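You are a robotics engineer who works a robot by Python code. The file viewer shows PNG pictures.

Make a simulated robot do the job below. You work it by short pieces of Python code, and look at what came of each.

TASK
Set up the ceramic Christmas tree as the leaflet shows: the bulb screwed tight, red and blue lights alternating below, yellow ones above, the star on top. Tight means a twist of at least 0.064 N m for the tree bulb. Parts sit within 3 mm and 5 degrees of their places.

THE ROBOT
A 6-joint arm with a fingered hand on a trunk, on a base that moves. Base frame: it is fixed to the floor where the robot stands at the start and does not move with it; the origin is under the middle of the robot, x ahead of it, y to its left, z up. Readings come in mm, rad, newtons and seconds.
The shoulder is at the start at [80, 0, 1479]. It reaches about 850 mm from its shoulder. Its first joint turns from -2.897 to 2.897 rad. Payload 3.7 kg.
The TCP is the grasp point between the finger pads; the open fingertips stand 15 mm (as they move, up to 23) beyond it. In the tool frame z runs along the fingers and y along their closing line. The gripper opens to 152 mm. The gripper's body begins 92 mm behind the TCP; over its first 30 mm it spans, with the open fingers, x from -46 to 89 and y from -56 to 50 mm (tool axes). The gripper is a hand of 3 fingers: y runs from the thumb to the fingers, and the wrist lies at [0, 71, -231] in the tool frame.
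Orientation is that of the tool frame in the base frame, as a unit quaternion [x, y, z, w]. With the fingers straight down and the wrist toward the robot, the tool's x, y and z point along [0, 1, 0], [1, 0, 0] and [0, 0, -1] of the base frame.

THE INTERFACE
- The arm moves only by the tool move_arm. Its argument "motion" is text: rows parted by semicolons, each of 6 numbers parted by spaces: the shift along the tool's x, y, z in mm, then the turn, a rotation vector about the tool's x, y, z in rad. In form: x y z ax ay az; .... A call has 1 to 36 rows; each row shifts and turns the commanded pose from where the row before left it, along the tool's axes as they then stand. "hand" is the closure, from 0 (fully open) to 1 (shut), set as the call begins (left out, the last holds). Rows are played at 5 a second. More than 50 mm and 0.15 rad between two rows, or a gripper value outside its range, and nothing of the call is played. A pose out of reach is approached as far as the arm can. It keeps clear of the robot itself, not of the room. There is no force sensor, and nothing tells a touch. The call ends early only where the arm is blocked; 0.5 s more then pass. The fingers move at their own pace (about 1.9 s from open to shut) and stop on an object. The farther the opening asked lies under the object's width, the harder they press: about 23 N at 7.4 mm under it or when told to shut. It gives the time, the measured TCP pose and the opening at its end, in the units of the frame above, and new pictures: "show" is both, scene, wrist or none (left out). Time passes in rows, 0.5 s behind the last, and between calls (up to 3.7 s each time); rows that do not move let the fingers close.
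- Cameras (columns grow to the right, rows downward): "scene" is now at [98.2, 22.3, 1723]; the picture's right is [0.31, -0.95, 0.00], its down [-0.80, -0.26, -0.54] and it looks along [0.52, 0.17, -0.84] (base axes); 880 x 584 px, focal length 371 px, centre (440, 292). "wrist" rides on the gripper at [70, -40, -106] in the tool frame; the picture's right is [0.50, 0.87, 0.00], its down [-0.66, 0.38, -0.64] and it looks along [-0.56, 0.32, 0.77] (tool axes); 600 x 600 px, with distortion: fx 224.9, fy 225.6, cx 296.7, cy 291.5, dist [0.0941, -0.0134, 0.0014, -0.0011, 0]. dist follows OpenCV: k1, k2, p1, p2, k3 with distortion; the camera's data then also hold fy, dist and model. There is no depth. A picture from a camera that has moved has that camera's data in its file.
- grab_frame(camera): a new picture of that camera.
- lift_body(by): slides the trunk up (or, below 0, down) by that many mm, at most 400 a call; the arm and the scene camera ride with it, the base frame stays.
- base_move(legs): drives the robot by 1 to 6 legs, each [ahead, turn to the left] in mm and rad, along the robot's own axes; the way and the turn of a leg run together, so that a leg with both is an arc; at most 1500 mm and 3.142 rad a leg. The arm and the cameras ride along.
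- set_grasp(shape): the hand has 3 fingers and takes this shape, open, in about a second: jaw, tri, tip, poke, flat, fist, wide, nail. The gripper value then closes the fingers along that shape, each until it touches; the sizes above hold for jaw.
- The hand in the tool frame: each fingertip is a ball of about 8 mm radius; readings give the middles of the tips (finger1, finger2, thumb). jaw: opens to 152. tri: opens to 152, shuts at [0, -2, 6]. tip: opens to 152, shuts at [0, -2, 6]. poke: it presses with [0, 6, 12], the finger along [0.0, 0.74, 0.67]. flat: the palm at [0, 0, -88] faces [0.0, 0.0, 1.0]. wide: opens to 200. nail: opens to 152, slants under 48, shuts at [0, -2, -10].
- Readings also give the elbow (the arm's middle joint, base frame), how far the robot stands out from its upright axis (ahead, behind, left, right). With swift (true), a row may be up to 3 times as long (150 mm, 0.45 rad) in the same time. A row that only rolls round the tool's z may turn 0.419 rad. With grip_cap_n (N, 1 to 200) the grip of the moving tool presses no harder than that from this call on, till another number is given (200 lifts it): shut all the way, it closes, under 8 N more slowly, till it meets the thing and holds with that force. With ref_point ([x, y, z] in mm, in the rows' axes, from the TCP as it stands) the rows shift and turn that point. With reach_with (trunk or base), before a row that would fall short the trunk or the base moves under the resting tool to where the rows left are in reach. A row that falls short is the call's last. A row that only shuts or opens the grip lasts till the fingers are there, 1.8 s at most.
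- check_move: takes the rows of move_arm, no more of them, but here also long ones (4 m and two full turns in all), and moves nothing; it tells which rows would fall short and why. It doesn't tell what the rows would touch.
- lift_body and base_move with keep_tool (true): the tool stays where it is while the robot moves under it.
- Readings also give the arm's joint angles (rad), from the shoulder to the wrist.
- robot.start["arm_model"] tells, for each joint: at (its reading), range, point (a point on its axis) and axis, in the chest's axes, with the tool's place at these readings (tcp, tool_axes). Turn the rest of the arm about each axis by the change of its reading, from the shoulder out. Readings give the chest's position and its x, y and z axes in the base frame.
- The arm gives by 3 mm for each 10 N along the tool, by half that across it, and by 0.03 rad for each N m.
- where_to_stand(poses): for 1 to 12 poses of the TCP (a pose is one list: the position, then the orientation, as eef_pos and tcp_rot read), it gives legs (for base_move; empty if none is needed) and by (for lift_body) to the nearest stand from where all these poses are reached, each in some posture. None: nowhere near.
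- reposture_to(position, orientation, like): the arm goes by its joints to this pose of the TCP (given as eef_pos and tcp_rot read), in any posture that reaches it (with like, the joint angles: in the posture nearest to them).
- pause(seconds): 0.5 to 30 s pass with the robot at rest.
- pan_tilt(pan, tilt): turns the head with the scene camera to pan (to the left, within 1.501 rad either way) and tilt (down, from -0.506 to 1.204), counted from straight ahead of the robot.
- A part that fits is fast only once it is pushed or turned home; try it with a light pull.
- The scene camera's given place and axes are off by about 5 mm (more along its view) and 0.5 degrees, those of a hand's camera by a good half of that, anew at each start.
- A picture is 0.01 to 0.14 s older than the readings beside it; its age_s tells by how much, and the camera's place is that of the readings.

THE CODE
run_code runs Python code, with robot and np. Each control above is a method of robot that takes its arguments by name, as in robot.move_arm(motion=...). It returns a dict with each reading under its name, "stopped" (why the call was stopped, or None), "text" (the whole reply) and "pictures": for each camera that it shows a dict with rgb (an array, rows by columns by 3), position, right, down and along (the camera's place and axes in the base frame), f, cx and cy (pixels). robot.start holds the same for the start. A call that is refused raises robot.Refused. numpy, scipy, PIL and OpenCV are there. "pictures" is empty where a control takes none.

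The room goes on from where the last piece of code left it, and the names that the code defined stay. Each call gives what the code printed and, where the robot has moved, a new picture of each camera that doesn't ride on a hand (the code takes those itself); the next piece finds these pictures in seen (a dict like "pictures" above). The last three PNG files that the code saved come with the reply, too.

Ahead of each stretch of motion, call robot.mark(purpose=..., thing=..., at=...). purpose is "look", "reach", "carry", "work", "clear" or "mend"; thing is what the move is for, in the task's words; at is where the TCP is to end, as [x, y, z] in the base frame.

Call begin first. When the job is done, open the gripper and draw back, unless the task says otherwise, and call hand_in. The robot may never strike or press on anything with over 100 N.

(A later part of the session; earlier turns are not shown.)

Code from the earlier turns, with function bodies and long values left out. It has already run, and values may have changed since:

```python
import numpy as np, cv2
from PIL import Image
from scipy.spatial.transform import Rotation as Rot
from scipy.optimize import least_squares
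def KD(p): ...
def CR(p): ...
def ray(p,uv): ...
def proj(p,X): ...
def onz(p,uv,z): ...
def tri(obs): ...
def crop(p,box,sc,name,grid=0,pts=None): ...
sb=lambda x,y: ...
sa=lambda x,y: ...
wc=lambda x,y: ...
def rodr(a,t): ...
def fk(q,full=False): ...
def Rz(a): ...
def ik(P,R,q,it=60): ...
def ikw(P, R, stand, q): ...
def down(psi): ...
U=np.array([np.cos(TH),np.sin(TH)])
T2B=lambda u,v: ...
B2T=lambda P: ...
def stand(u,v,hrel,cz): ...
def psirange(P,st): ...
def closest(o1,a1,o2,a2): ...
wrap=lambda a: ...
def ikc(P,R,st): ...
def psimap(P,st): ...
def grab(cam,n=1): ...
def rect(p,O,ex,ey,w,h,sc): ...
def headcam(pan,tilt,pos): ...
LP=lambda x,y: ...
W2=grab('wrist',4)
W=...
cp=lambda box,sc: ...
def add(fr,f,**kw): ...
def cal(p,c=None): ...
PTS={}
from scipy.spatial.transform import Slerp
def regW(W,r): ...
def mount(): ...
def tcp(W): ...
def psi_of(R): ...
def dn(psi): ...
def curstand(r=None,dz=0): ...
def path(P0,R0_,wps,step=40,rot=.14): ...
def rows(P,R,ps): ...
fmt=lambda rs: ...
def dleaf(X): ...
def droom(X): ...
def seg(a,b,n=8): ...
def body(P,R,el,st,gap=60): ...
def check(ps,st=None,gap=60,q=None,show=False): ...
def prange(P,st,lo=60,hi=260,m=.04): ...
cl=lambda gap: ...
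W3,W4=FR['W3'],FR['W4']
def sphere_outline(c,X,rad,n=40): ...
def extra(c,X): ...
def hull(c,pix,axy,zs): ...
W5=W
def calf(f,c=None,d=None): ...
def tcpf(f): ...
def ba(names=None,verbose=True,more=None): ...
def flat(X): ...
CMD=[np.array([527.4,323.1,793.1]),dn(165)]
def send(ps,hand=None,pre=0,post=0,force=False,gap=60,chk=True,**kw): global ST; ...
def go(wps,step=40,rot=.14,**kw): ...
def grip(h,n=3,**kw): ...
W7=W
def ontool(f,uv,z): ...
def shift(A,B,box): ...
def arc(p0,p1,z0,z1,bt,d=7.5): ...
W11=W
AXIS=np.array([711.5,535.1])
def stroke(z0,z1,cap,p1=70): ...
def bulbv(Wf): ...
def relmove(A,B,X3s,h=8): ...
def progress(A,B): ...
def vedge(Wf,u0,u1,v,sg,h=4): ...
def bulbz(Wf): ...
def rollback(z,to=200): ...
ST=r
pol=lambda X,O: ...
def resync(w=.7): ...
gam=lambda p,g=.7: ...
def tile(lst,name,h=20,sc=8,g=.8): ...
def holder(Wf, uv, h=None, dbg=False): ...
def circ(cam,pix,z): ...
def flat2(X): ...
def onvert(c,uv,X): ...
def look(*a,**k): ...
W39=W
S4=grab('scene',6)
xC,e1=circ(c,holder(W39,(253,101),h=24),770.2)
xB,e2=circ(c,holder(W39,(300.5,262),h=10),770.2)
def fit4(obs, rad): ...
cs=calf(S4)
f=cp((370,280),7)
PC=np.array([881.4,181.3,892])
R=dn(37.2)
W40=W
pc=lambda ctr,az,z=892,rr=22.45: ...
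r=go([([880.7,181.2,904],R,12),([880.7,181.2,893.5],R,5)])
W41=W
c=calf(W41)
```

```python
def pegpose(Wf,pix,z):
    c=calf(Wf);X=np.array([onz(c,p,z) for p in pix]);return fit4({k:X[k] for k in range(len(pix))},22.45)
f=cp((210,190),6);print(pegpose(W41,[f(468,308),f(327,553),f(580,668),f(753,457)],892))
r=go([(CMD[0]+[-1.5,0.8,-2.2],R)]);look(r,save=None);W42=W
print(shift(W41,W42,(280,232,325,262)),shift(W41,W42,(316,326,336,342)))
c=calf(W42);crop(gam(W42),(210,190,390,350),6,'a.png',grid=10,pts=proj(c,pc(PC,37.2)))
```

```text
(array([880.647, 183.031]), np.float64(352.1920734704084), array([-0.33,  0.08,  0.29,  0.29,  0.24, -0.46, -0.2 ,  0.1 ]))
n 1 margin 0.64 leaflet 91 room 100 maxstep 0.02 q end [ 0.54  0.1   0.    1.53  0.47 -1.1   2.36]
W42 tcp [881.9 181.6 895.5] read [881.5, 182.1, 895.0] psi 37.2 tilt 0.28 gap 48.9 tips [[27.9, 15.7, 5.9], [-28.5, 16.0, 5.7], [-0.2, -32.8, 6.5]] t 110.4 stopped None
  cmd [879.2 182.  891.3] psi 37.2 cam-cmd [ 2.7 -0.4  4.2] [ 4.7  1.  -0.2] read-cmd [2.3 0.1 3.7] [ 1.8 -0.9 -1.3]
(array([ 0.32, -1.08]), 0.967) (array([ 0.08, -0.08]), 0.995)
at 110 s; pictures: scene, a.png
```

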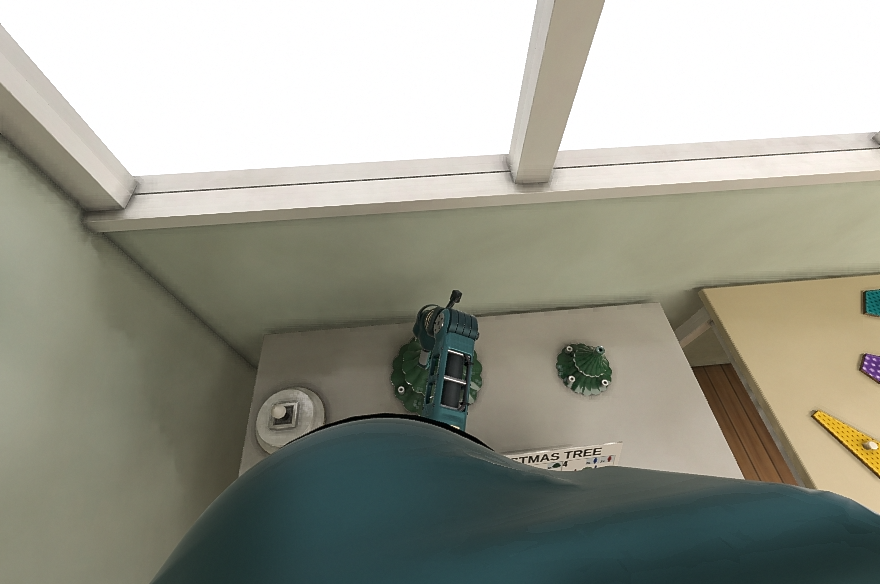

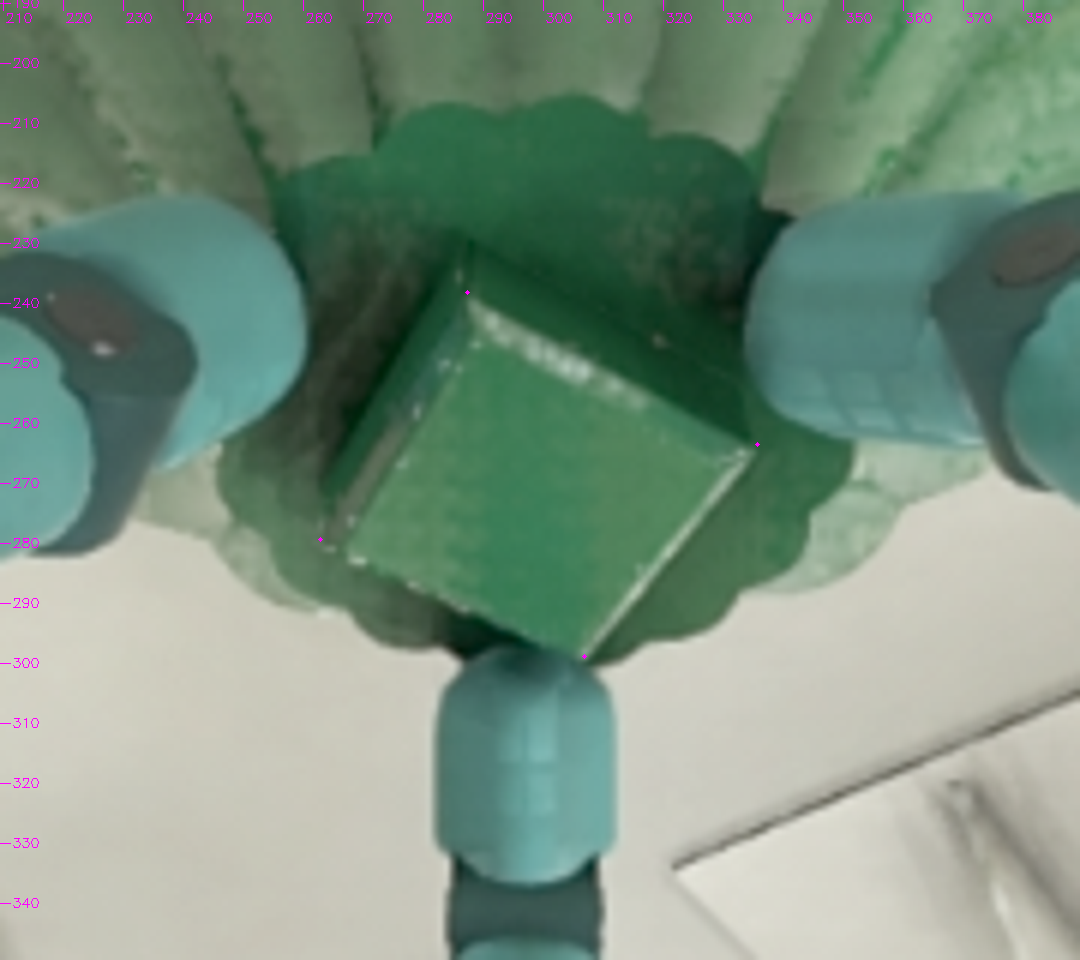

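```python
r=go([(CMD[0]+[0,0,1.5],R)],hand=1.0,post=2,grip_cap_n=30);look(r,save=None);W43=W
robot.mark(purpose='carry',thing='lower tree part',at=[AXIS[0],AXIS[1],945])
r=go([(CMD[0]+[0,0,16],R,5.5)]);look(r,save='b.png');W44=W
print(shift(W43,W44,(280,232,325,275)))
crop(np.hstack([gam(W43)[190:350,210:390],gam(W44)[190:350,210:390]]),(0,0,360,160),4,'a.png')
```

```text
n 1 margin 0.63 leaflet 91 room 100 maxstep 0.01 q end [ 0.53  0.1   0.    1.54  0.47 -1.1   2.37]
W43 tcp [881.1 181.5 895. ] read [881.1, 181.6, 895.2] psi 37.2 tilt 0.10 gap 36.9 tips [[22.1, 13.1, 5.5], [-22.2, 11.7, 6.8], [0.5, -23.4, 4.5]] t 111.5 stopped None
  cmd [879.2 182.  892.8] psi 37.2 cam-cmd [ 1.9 -0.5  2.2] [-0.2 -1.7  0.2] read-cmd [ 1.9 -0.4  2.4] [ 1.8 -0.9 -1.3]
n 3 margin 0.60 leaflet 92 room 100 maxstep 0.02 q end [ 0.54  0.1   0.    1.6   0.45 -1.16  2.4 ]
W44 tcp [880.2 182.8 908.2] read [879.8, 182.4, 908.1] psi 37.2 tilt 0.23 gap 37.0 tips [[20.8, 12.6, 4.9], [-21.0, 12.0, 5.6], [0.2, -20.6, 3.2]] t 112.5 stopped None
  cmd [879.2 182.  908.8] psi 37.2 cam-cmd [ 1.   0.8 -0.6] [ 2.1  3.3 -0.7] read-cmd [ 0.6  0.4 -0.7] [ 3.6  2.7 -0.4]
(array([-0.79,  0.76]), 0.935)
at 113 s; pictures: scene, b.png, a.png
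```

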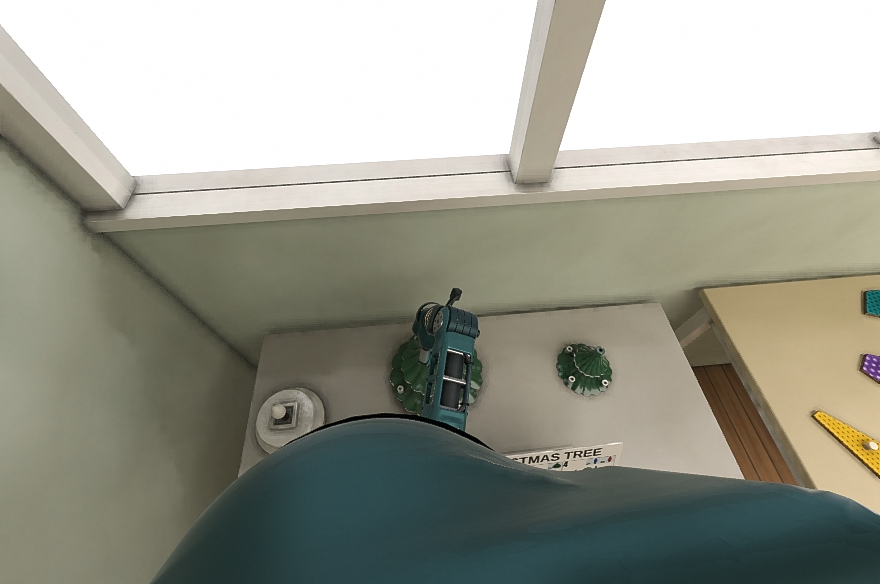

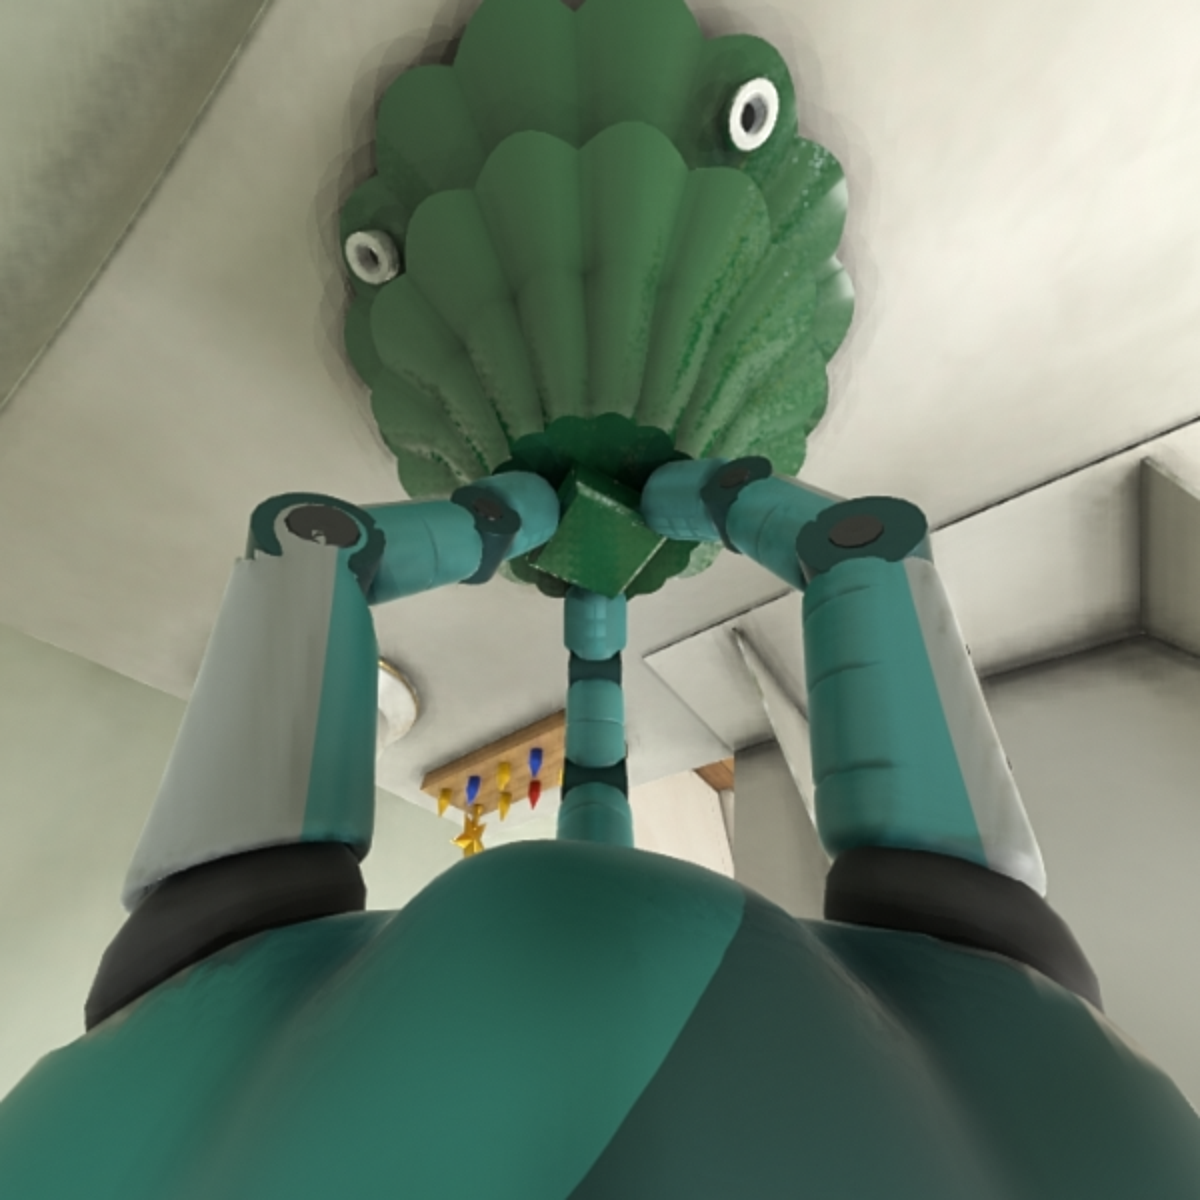

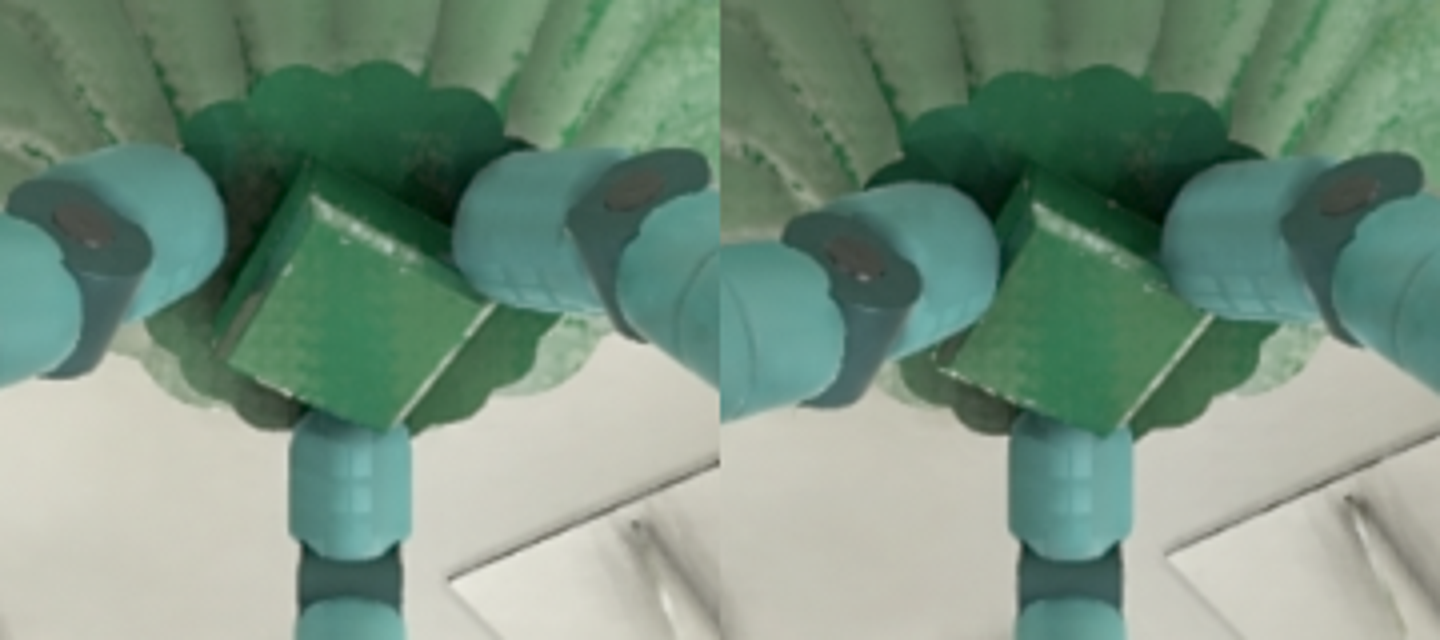

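```python
def smooth(wps,vmax=30,wmax=.11,rnd=35,ramp=2,end=2):
    # rounded polyline through wps [(P,R)], eased in and out
    nodes=[(CMD[0],CMD[1])]+[(np.array(w[0],float),w[1]) for w in wps]
    Ls=[max(np.linalg.norm(b[0]-a[0])/vmax,Rot.from_matrix(a[1].T@b[1]).magnitude()/wmax,1e-3) for a,b in zip(nodes,nodes[1:])]
    S=np.r_[0,np.cumsum(Ls)];sl=Slerp(S,Rot.from_matrix([n[1] for n in nodes]));Ps=np.array([n[0] for n in nodes])
    lin=lambda s:np.array([np.interp(s,S,Ps[:,i]) for i in range(3)])
    def at(s):
        w=min(rnd/vmax,s,S[-1]-s,*[max(abs(s-x),0) if False else 9 for x in S]);ss=np.clip(s+np.linspace(-w,w,9),0,S[-1])
        return np.mean([lin(x) for x in ss],0),sl(ss).mean().as_matrix()
    n=1
    while True:
        v=np.minimum(1,np.minimum((np.arange(n)+1)/(ramp+1),(n-np.arange(n))/(end+1)))
        if v.sum()>=S[-1]: break
        n+=1
    s=np.cumsum(v)*S[-1]/v.sum();ps=[at(min(x,S[-1])) for x in s];ps[-1]=nodes[-1];return ps
c=calf(W42);HT={}
for k,uv in dict(D=(186,128),C=(376,58)).items():
    x,e=circ(c,holder(W42,uv,h=24),770.2);HT[k]=x;print(k,x,e)
print(fit4({0:HT['D'],3:HT['C']},107))
ps=smooth([([868,208,965],dn(41)),([812,325,1032],dn(62)),([*AXIS,1032],dn(102.4))],vmax=28)
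r=send(ps);look(r,save='b.png',n=4);W45=W
```

```text
D [966.679 246.285   7.885] 0.0765046896724102
C [945.861  96.082   7.914] 0.028006584449508765
(array([881.326, 181.571]), np.float64(37.10890916725651), array([-0.02, -0.16,  0.02,  0.16]))
n 18 margin 0.40 leaflet 91 room 69 maxstep 0.09 q end [-0.43  0.34  0.    1.73  0.5  -1.57  2.42]
W45 tcp [ 712.3  535.1 1032.1] read [711.1, 535.5, 1031.7] psi 102.5 tilt 0.07 gap 35.8 tips [[20.8, 12.6, 4.9], [-21.0, 12.0, 5.6], [0.1, -20.9, 3.2]] t 117.3 stopped None
  cmd [ 711.5  535.1 1032. ] psi 102.4 cam-cmd [ 0.8 -0.   0.1] [-0.6  1.   1.8] read-cmd [-0.4  0.4 -0.3] [0. 0. 2.]
at 117 s; pictures: scene, b.png
```

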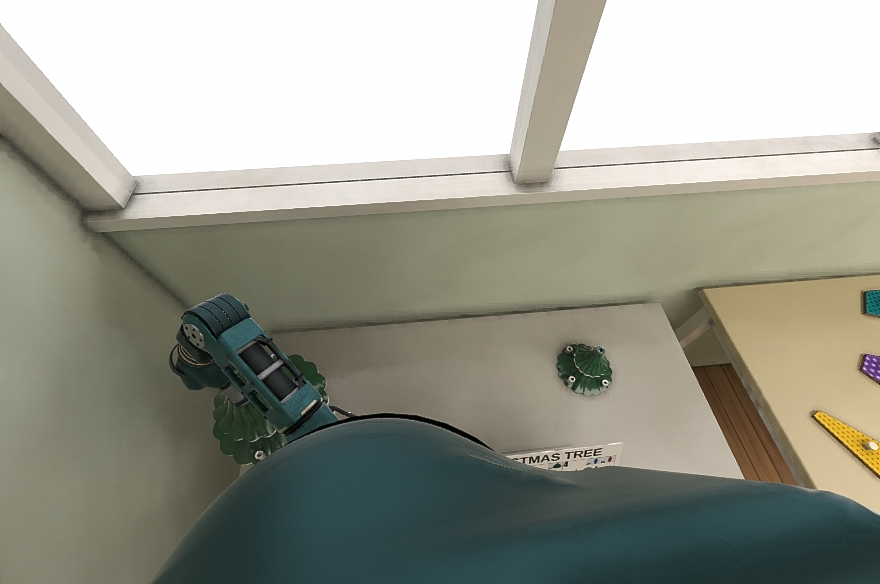

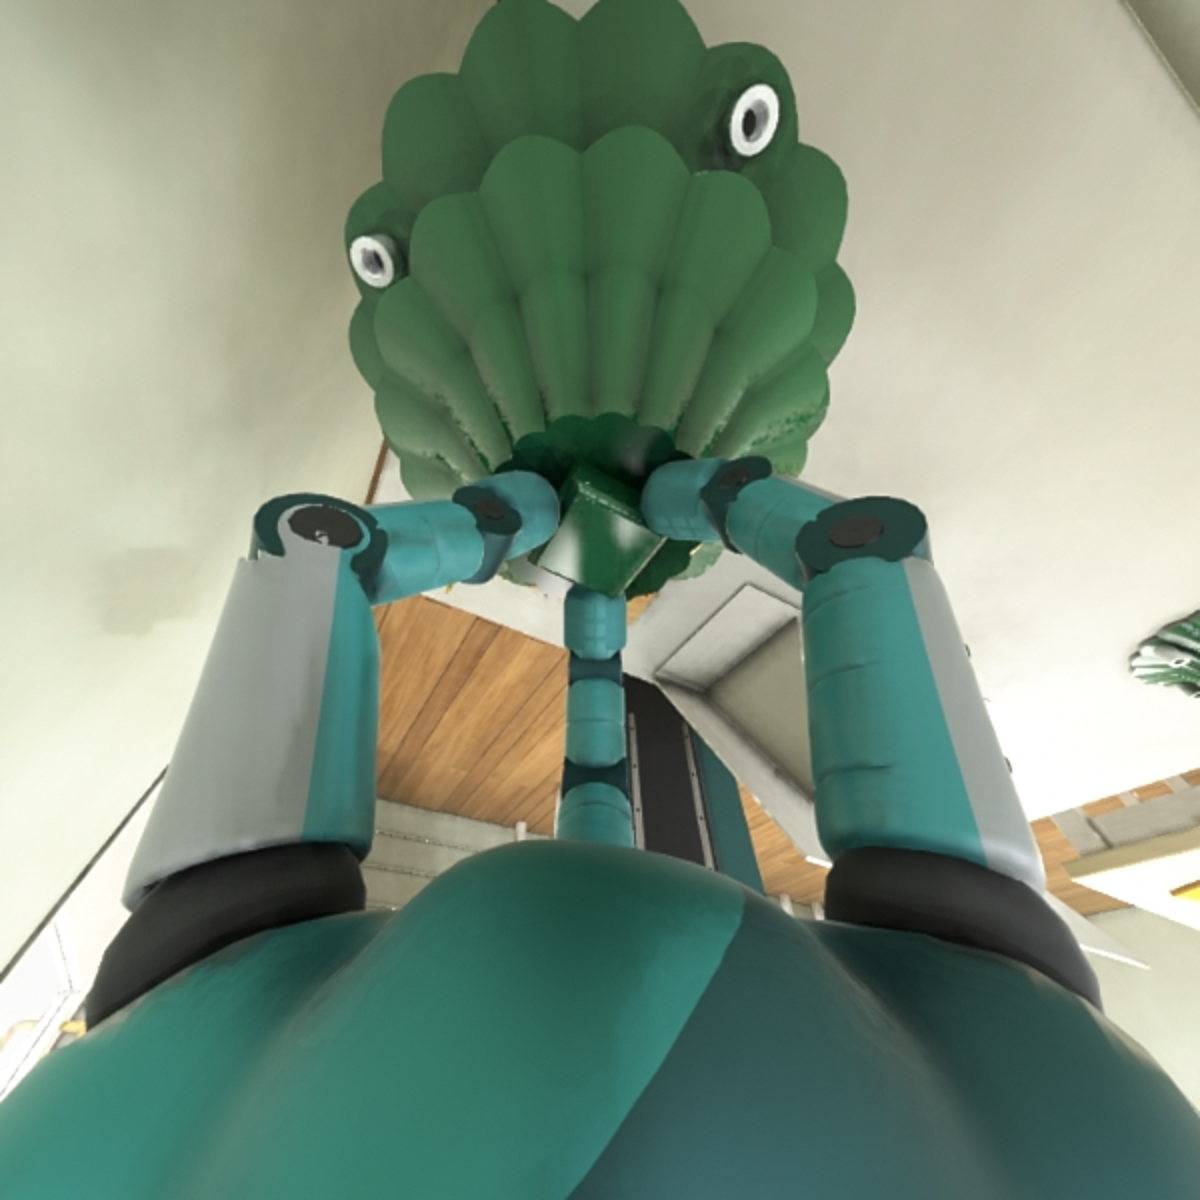

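```python
def pnp(cam,Xm,uv,P0,R0_,w=None):
    Xm=np.array(Xm,float);uv=np.array(uv,float);w=np.ones(len(Xm)) if w is None else np.array(w)
    f=lambda x:((proj(cam,P0+x[:3]+Xm@(Rot.from_rotvec(x[3:]).as_matrix()@R0_).T)-uv)*w[:,None]).ravel()/.3
    s=least_squares(f,np.zeros(6),x_scale=[1,1,1,.005,.005,.005],loss='soft_l1');sd=np.sqrt(np.diag(np.linalg.inv(s.jac.T@s.jac)))
    return P0+s.x[:3],Rot.from_rotvec(s.x[3:]).as_matrix()@R0_,(s.fun*.3).round(1),sd
T0=np.array([881.33,181.57,743.7]);RT0=Rz(np.radians(37.1))
c42=calf(W42)
feat=[((186,128),770.2,13),((376,58),770.2,20),((290,74),811,7),((240,95),811,7),((344,85),811,7),((228,33),744,7),((350,21),744,7),((197,90),744,7),((398,70),744,7),((418,128),744,7),((296,209),880,7),((272,213),880,7),((317,212),880,7),((306,298),892,5),((333,265),892,5),((288,241),892,5),((266,281),892,5)]
XM=[RT0.T@(onz(c42,uv,z)-T0) for uv,z,h in feat]
def treepose(Wf,P0,R0_):
    X=[];uv=[]
    for (p,z,h),xm in zip(feat,XM):
        s,cc=shift(W42,Wf,(p[0]-h,p[1]-h,p[0]+h+1,p[1]+h+1))
        if cc>.85 and np.abs(s).max()<7: X.append(xm);uv.append(np.array(p)+s)
        else: print('skip',p,s,cc)
    return pnp(calf(Wf),X,uv,P0,R0_)
P,R=tcp(W45);P42,R42=tcp(W42)
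Pt,Rt,e,sd=treepose(W45,P+R@R42.T@(T0-P42),R@R42.T@RT0);print(Pt,Rot.from_matrix(Rt).as_euler('xyz',degrees=True),e,sd)
print('tool',R.T@(Pt-P),'on table',R42.T@(T0-P42))
pts=proj(calf(W45),Pt+np.array(XM)@Rt.T)
crop(np.hstack([gam(W42)[0:320,160:440],gam(W45)[0:320,160:440]]),(0,0,560,320),2.6,'a.png',pts=np.vstack([np.array([f_[0] for f_ in feat])-[160,0],pts+[120,0]]))
```

```text
skip (240, 95) [0.81 1.62] 0.658
skip (228, 33) [0. 0.] 0
skip (197, 90) [-3.2  -9.19] 0.658
skip (317, 212) [ 0.04 -0.43] 0.837
skip (306, 298) [ 89.62 -47.62] 0.622
skip (333, 265) [0. 0.] 0
skip (266, 281) [2.15 3.92] 0.303
[712.326 532.893 880.529] [  0.071   0.659 102.404] [ 0.2  0.2  0.2 -0.  -0.1  0.   0.3  0.3 -1.5 -3.   0.2 -0.1 -1.8  3.9 -1.1 -0.3 -0.1 -0.3  0.5  0.4] [0.136 0.196 0.559 0.002 0.002 0.002]
tool [ -0.267   2.076 151.523] on table [  0.404   0.769 151.783]
at 117 s; pictures: a.png
```

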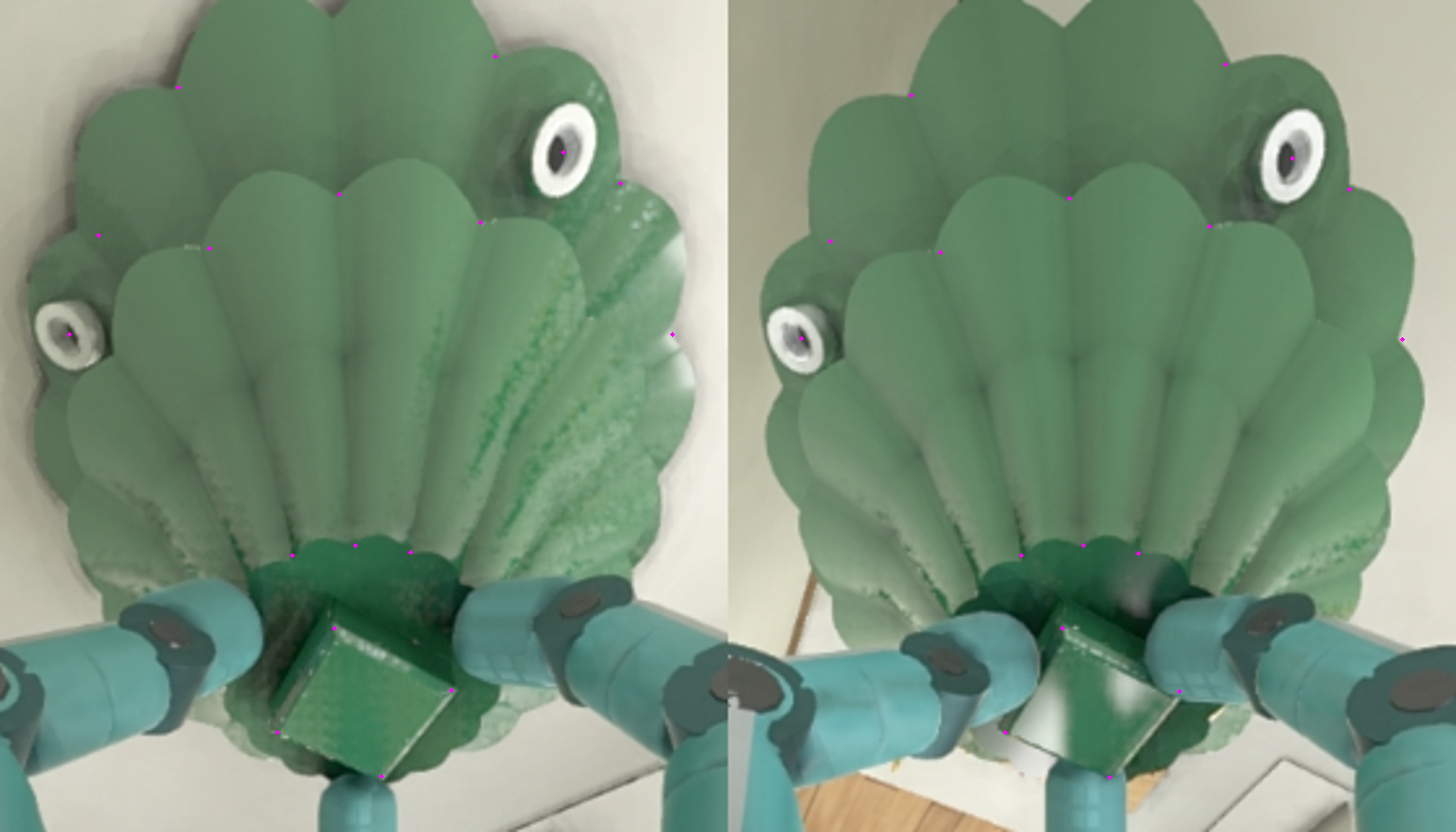

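```python
resync(.6)
OFF=(R.T@(Pt-P),R.T@Rt)
AX2=np.array([711.5,534.8])
def toolfor(Pt_,Rt_,OFF):
    Rh=Rt_@OFF[1].T;return Pt_-Rh@OFF[0],Rh
RT=Rz(np.radians(102.3))
a=toolfor(np.r_[AX2,868],RT,OFF);b=toolfor(np.r_[AX2,806],RT,OFF)
r=send(smooth([a,b],vmax=16,rnd=5,ramp=1));look(r,save=None,n=4);W46=W
P,R=tcp(W46);Pt,Rt,e,sd=treepose(W46,P+R@OFF[0],R@OFF[1]);print(Pt,Rot.from_matrix(Rt).as_euler('xyz',degrees=True),e)
Rr=Rot.from_quat(ST['tcp_rot']).as_matrix();print('by readings',ST['eef_pos']+Rr@R.T@(Pt-P))
Image.fromarray(W46['rgb']).resize((1200,1200)).save('b.png')
```

```text
n 7 margin 0.46 leaflet 104 room 139 maxstep 0.04 q end [-0.42  0.28  0.    1.53  0.53 -1.34  2.28]
W46 tcp [713.3 534.4 959.3] read [712.8, 535.4, 958.5] psi 102.6 tilt 0.43 gap 35.9 tips [[20.8, 12.6, 4.9], [-21.0, 12.0, 5.6], [0.1, -20.9, 3.2]] t 119.2 stopped None
  cmd [711.7 535.2 957.5] psi 102.4 cam-cmd [ 1.7 -0.9  1.7] [-3.4 -1.7  3.6] read-cmd [1.1 0.2 1. ] [-4.9 -1.6  2. ]
skip (240, 95) [1.  0.8] 0.672
skip (228, 33) [0. 0.] 0
skip (197, 90) [0. 0.] 0
skip (306, 298) [0. 0.] 0
skip (333, 265) [0. 0.] 0
skip (266, 281) [1.83 2.97] 0.331
[713.177 533.375 808.094] [  0.074   0.172 102.524] [ 0.1  0.3  0.4  0.   0.  -0.   0.1  0.1 -1.4 -3.1  0.1 -0.1 -1.9  4.1 -0.9 -0.   0.1 -0.1  0.7  0.6 -0.2 -0.3]
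by readings [712.628 534.199 807.329]
at 119 s; pictures: scene, b.png
```

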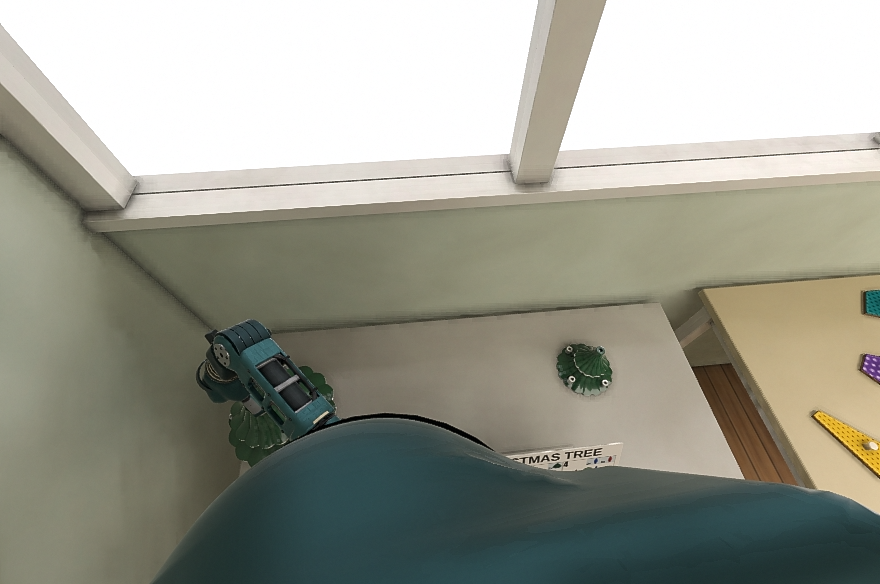

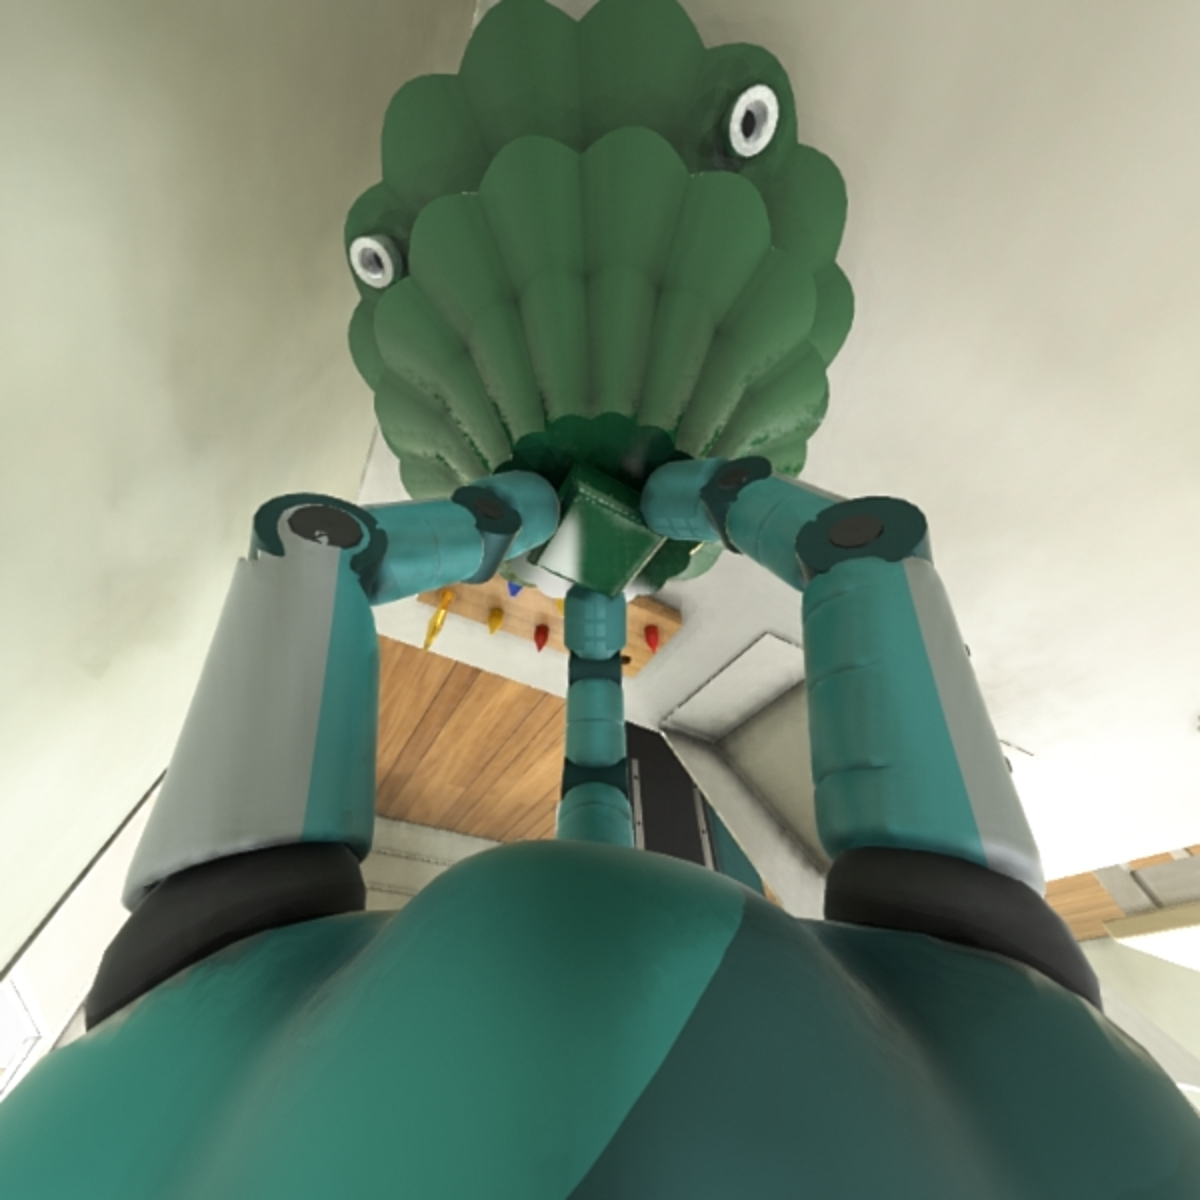

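```python
def tp():
    P,R=tcp(W);Pt,Rt,e,sd=treepose(W,P+R@OFF[0],R@OFF[1]);print('tree',Pt,Rot.from_matrix(Rt).as_euler('xyz',degrees=True));return Pt,Rt
import io,contextlib
_tp=treepose
def treepose(*a):
    with contextlib.redirect_stdout(io.StringIO()): return _tp(*a)
r=go([(CMD[0]+[-1.3,.9,-4],CMD[1],4),(CMD[0]+[-1.3,.9,-11.5],CMD[1],3)]);look(r,save=None,n=4);W47=W;tp()
```

```text
n 5 margin 0.68 leaflet 103 room 159 maxstep 0.01 q end [-0.42  0.28  0.    1.49  0.54 -1.3   2.26]
W47 tcp [711.8 535.3 946.1] read [711.1, 534.0, 946.1] psi 102.5 tilt 0.41 gap 35.8 tips [[20.8, 12.6, 4.9], [-21.0, 12.0, 5.6], [0.1, -20.9, 3.2]] t 120.7 stopped None
  cmd [710.4 536.1 946. ] psi 102.4 cam-cmd [ 1.5 -0.8  0. ] [-3.7 -2.2  1.3] read-cmd [ 0.7 -2.1  0.1] [-2.9 -1.4  2. ]
tree [712.319 534.157 794.858] [ -0.141   0.333 102.388]
at 121 s; pictures: scene
```

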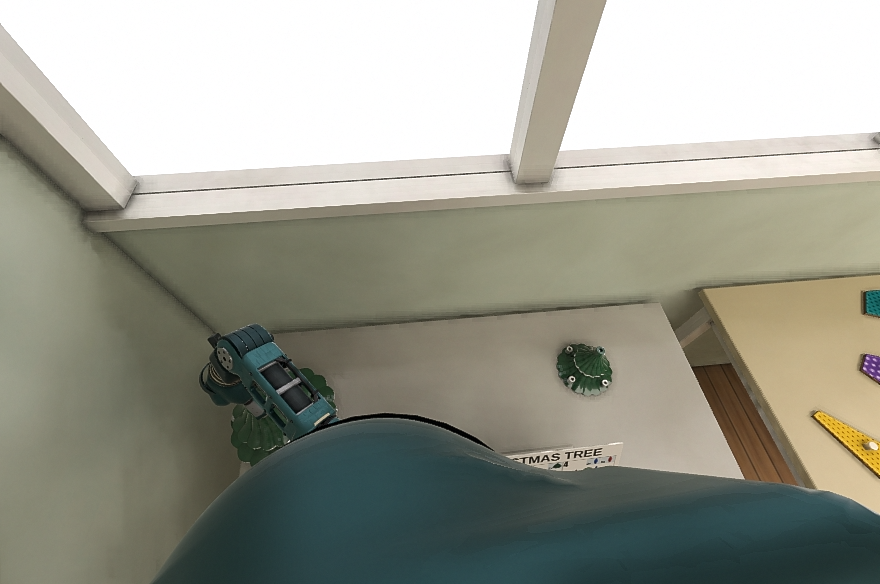

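```python
f=cp((280,280),9);pp=[f(*p) for p in((175,560),(260,465),(400,402),(600,375),(780,402),(900,480),(957,590),(925,700),(780,810),(560,860),(350,840))]
print('W3',min((np.std([np.hypot(*(onz(calf('W3'),p,z)[:2]-AX2)) for p in pp]),z,np.mean([np.hypot(*(onz(calf('W3'),p,z)[:2]-AX2)) for p in pp])) for z in np.arange(780,800,.5)))
f=cp((275,250),10);pp=[f(*p) for p in((230,690),(265,560),(400,450),(650,387),(850,430),(975,530),(997,640),(900,810),(750,895),(580,921),(400,895),(280,820))]
print('W2',min((np.std([np.hypot(*(onz(calf('W2'),p,z)[:2]-AX2)) for p in pp]),z,np.mean([np.hypot(*(onz(calf('W2'),p,z)[:2]-AX2)) for p in pp])) for z in np.arange(780,800,.5)))
r=go([(CMD[0]+[0,0,-6],CMD[1],2)]);look(r,save=None,n=4);W48=W;tp()
```

```text
W3 (np.float64(0.8290553031354541), np.float64(790.0), np.float64(67.60020761426112))
W2 (np.float64(0.5704194534258643), np.float64(790.5), np.float64(67.61243102385168))
n 3 margin 0.72 leaflet 103 room 165 maxstep 0.01 q end [-0.42  0.28  0.    1.47  0.54 -1.28  2.25]
W48 tcp [711.8 535.5 944.6] read [711.3, 535.1, 944.3] psi 102.6 tilt 0.56 gap 36.0 tips [[20.8, 12.6, 4.9], [-21.0, 12.0, 5.6], [0.1, -20.9, 3.2]] t 121.8 stopped None
  cmd [710.4 536.1 940. ] psi 102.4 cam-cmd [ 1.5 -0.6  4.6] [-1.2 -2.2  3. ] read-cmd [ 0.9 -1.   4.3] [-0.7 -3.2  4. ]
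tree [711.831 534.302 793.913] [  0.064   0.287 102.507]
at 122 s; pictures: scene
```

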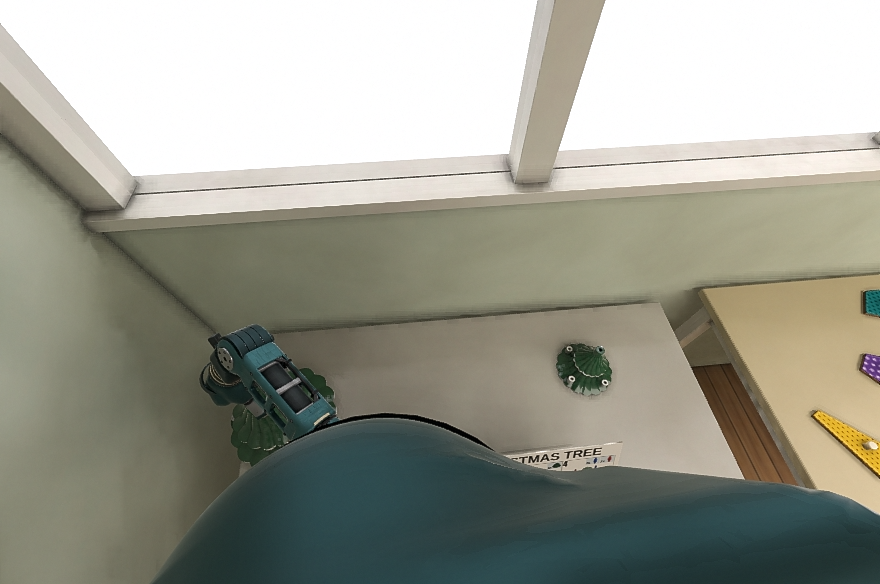

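```python
f=cp((230,170),8);c=calf(W11)
def sq(c,p1,p2):
    best=[]
    for z in np.arange(780,810,.1):
        A=onz(c,p1,z)[:2];B=onz(c,p2,z)[:2];best.append((z,np.linalg.norm(A-B)/2,((A+B)/2-AX2)@U))
    return np.array(best)
for nm,p1,p2 in(('inner',(278,289),(803,289)),('topout',(197,205),(880,205)),('chamf',(167,175),(909,175)),('foot',(180,145),(897,145))):
    b=sq(c,f(*p1),f(*p2));i=np.argmin(abs(b[:,1]-b[:,2]));print(nm,b[i],[b[np.argmin(abs(b[:,0]-z))][1:] for z in(790,794,798,801)])
# near corner in W3 / W2: vertical edge
f3=cp((280,280),9);f2=cp((275,250),10)
for a in(29.5,30,30.5):
    X=np.r_[AX2+a*(-np.array([np.cos(.2147),np.sin(.2147)])+np.array([-np.sin(.2147),np.cos(.2147)])),0]
    print(a,[onvert(calf('W3'),f3(*p),X)[2].round(1) for p in((590,493),(594,535))],[onvert(calf('W2'),f2(*p),X)[2].round(1) for p in((638,512),(648,545))])
crop(W3,(305,325,375,375),18,'a.png',grid=5)
crop(W39,(30,320,110,420),10,'b.png',grid=10)
```

```text
inner [803.1    21.479  21.486] [array([23.353, 16.807]), array([22.781, 18.236]), array([22.209, 19.664]), array([21.78 , 20.736])]
topout [801.5    27.347  27.36 ] [array([29.42 , 23.741]), array([28.699, 25.   ]), array([27.978, 26.258]), array([27.437, 27.202])]
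chamf [801.1    29.451  29.435] [array([31.6  , 26.103]), array([30.826, 27.303]), array([30.051, 28.504]), array([29.471, 29.405])]
foot [793.7    29.525  29.515] [array([30.21 , 28.457]), array([29.47 , 29.601]), array([28.729, 30.744]), array([28.174, 31.601])]
29.5 [np.float64(791.4), np.float64(799.3)] [np.float64(791.1), np.float64(799.2)]
30 [np.float64(791.9), np.float64(799.8)] [np.float64(791.8), np.float64(799.9)]
30.5 [np.float64(792.4), np.float64(800.3)] [np.float64(792.5), np.float64(800.6)]
at 122 s; pictures: a.png, b.png
```

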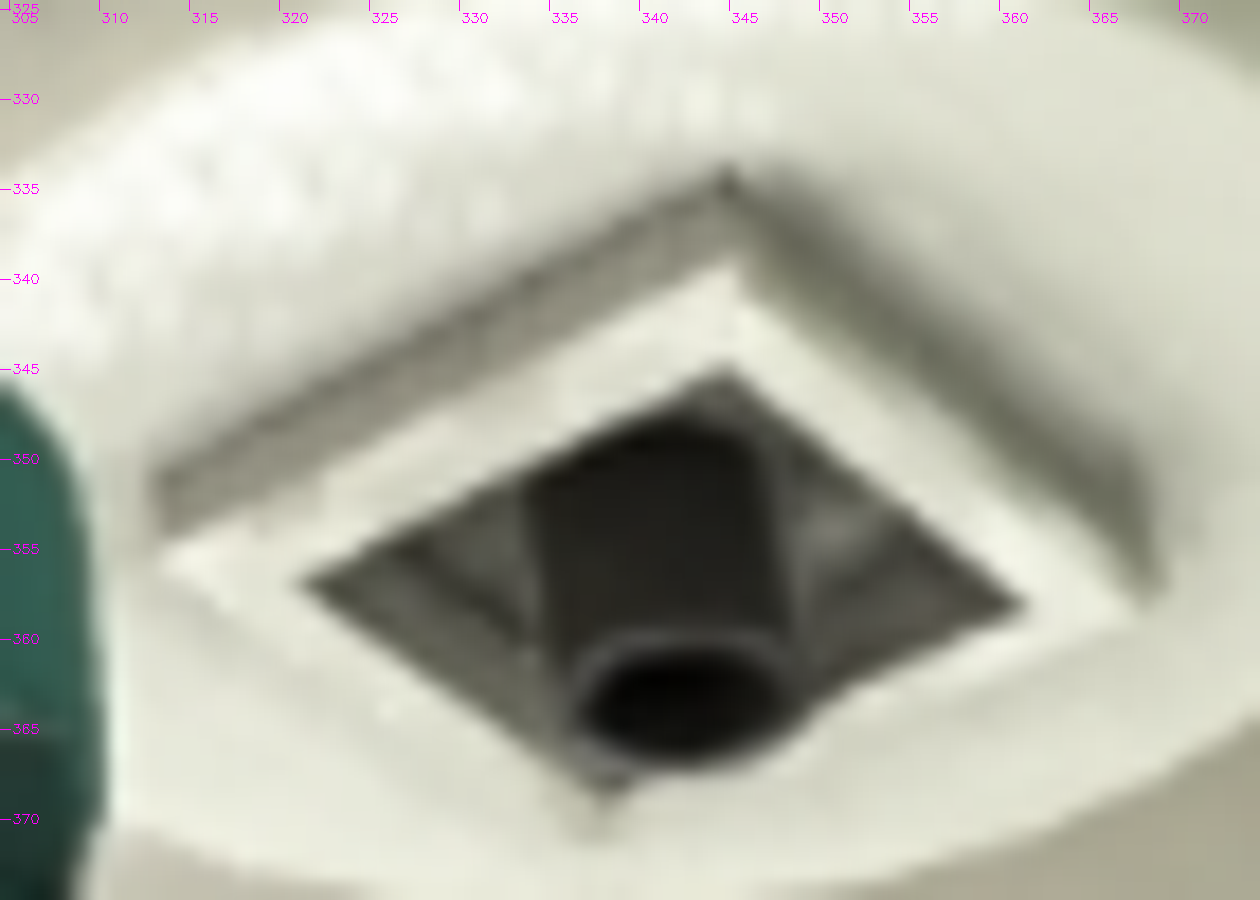

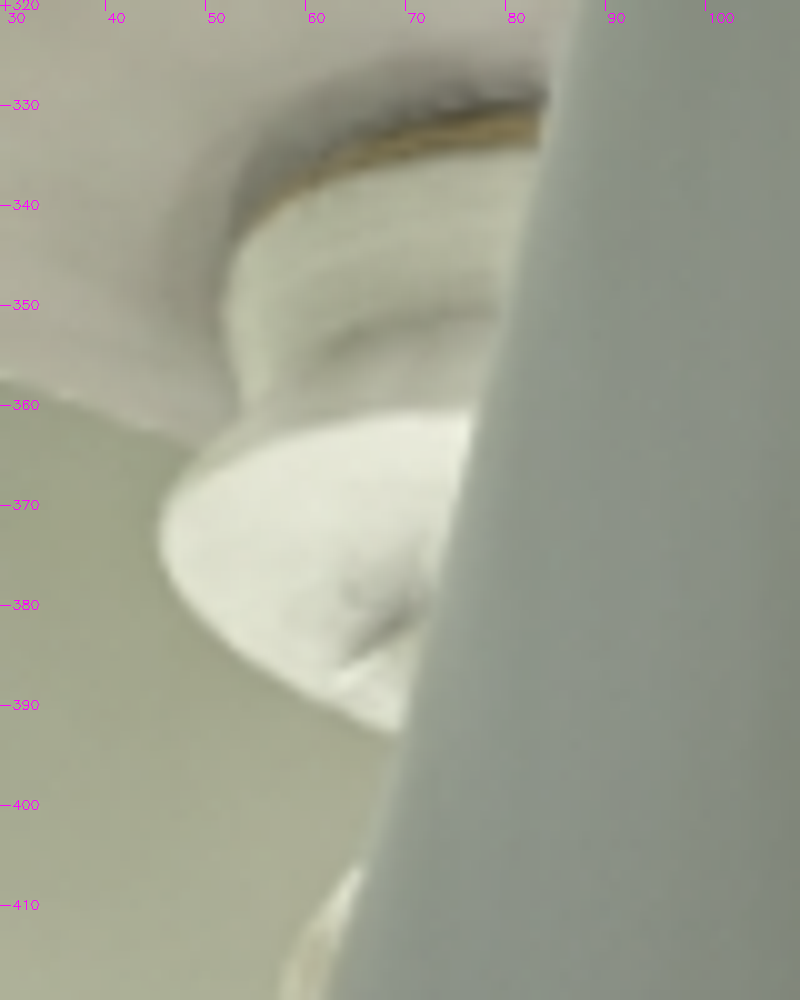

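```python
robot.mark(purpose='work',thing='lower tree part',at=[711.5,535,943])
r=go([(CMD[0]+[0,0,-5],CMD[1],2.5)]);look(r,save=None,n=4);W49=W;tp()
c=calf(W48);print(relmove(W48,W49,[PTS['F1']-[0,0,12],PTS['N3']-[0,0,12],PTS['N4']-[0,0,12],onz(c,(382,322),745),onz(c,(330,367),745),onz(c,(340,315),750)]))
print(shift(W48,W49,(356,38,398,84)),shift(W48,W49,(172,114,202,146)))
```

```text
n 2 margin 0.73 leaflet 102 room 168 maxstep 0.02 q end [-0.42  0.28  0.    1.45  0.54 -1.27  2.25]
W49 tcp [711.8 535.5 944.4] read [711.4, 535.1, 944.1] psi 102.5 tilt 0.60 gap 36.1 tips [[20.8, 12.6, 4.9], [-21.0, 12.0, 5.6], [0.1, -20.9, 3.2]] t 122.7 stopped None
  cmd [710.4 536.1 935. ] psi 102.4 cam-cmd [ 1.4 -0.6  9.3] [-0.6 -4.   2.2] read-cmd [ 1.  -1.   9.1] [-0.5 -5.1  2. ]
tree [711.873 534.452 793.609] [ -0.044   0.208 102.506]
(array([-0.36,  0.46, -0.02]), array([-0.4, -2.3, -0.4]), 6)
(array([-0.3 ,  0.42]), 0.995) (array([-0.06,  0.62]), 0.99)
at 123 s; pictures: scene
```

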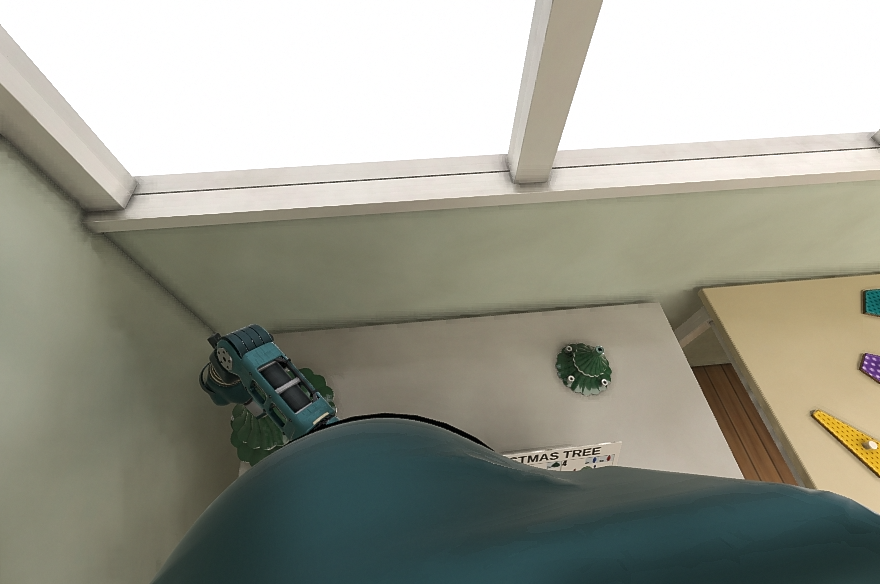

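```python
robot.mark(purpose='clear',thing='lower tree part',at=[711.5,535,944])
r=go([(CMD[0]+[0,0,8.5],CMD[1],8.5)]);look(r,save=None)
def tray_(Wf,uv):
    c=cal(Wf);P,R=tcp(Wf);o,d=ray(c,uv);return R.T@(o-P),R.T@d
def onfing(Wf,uv,az,off):
    e=np.array([np.cos(np.radians(az)),np.sin(np.radians(az)),0]);n=np.array([-e[1],e[0],0]);o,d=tray_(Wf,uv);s=np.sign(o@n)
    X=o+d*(s*off-o@n)/(d@n);return round(X@e,1),round(X[2],1)
D={'open':(W2,(234,390),(190,510),(954,393),(1003,513)),'55':(W4,(433,479),(261,515),(767,464),(896,524)),'46':(W5,(453,489),(290,520),(760,465),(886,524)),'25':(W7,(493,504),(334,528),(715,483),(832,537)),'peg':(W45,(488,510),(326,524),(735,479),(856,530))}
for k,(Wf,a,b,c_,d) in D.items():
    t=Wf.get('tips',np.array(robot.start['fingertips']))
    print(k,'thumb tip',(-t[2][1],t[2][2]),onfing(Wf,wc(*a),-90,10),onfing(Wf,wc(*b),-90,10.5),' f1 tip',(np.hypot(*t[0][:2]).round(1),t[0][2]),onfing(Wf,wc(*c_),30,10),onfing(Wf,wc(*d),30,10.5))
# tree profile along scallop crests/notches from W37 (tree then at PC37)
c=calf('W37');O=np.array([866.4,92.6])
def onplane(c,uv,az,O):
    e=np.array([np.cos(np.radians(az)),np.sin(np.radians(az)),0]);n=np.array([-e[1],e[0],0]);o,d=ray(c,uv);X=o+d*((np.r_[O,0]-o)@n)/(d@n);return round((X[:2]-O)@e[:2],1),round(X[2]-743.7,1)
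crop(gam(W39),(60,20,340,330),4,'a.png',grid=20)
```

```text
n 1 margin 0.72 leaflet 105 room 165 maxstep 0.01 q end [-0.43  0.29  0.    1.46  0.54 -1.28  2.26]
W50 tcp [711.6 534.9 944.5] read [711.3, 535.1, 944.5] psi 102.6 tilt 0.43 gap 36.1 tips [[20.8, 12.6, 4.9], [-21.0, 12.0, 5.6], [0.1, -20.9, 3.2]] t 123.4 stopped None
  cmd [710.4 536.1 943.5] psi 102.4 cam-cmd [ 1.2 -1.3  1. ] [-3.4 -1.9  2.7] read-cmd [ 0.9 -1.   1. ] [-2.9 -1.4  4. ]
open thumb tip (np.float64(84.3), np.float64(5.8)) (np.float64(80.4), np.float64(-19.5)) (np.float64(69.0), np.float64(-51.6))  f1 tip (np.float64(83.7), np.float64(7.0)) (np.float64(79.8), np.float64(-19.7)) (np.float64(68.9), np.float64(-52.0))
55 thumb tip (np.float64(35.7), np.float64(5.9)) (np.float64(45.9), np.float64(-18.0)) (np.float64(62.9), np.float64(-47.6))  f1 tip (np.float64(32.8), np.float64(5.9)) (np.float64(48.8), np.float64(-13.9)) (np.float64(58.9), np.float64(-46.6))
46 thumb tip (np.float64(32.4), np.float64(5.6)) (np.float64(41.5), np.float64(-18.2)) (np.float64(59.7), np.float64(-46.4))  f1 tip (np.float64(31.8), np.float64(6.1)) (np.float64(47.6), np.float64(-13.0)) (np.float64(57.9), np.float64(-45.8))
25 thumb tip (np.float64(21.7), np.float64(6.6)) (np.float64(32.7), np.float64(-16.8)) (np.float64(54.5), np.float64(-44.5))  f1 tip (np.float64(21.6), np.float64(6.4)) (np.float64(37.6), np.float64(-11.5)) (np.float64(50.9), np.float64(-44.1))
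peg thumb tip (np.float64(20.9), np.float64(3.2)) (np.float64(33.3), np.float64(-19.9)) (np.float64(55.7), np.float64(-44.3))  f1 tip (np.float64(24.3), np.float64(4.9)) (np.float64(41.8), np.float64(-13.8)) (np.float64(54.2), np.float64(-44.6))
at 123 s; pictures: scene, a.png
```

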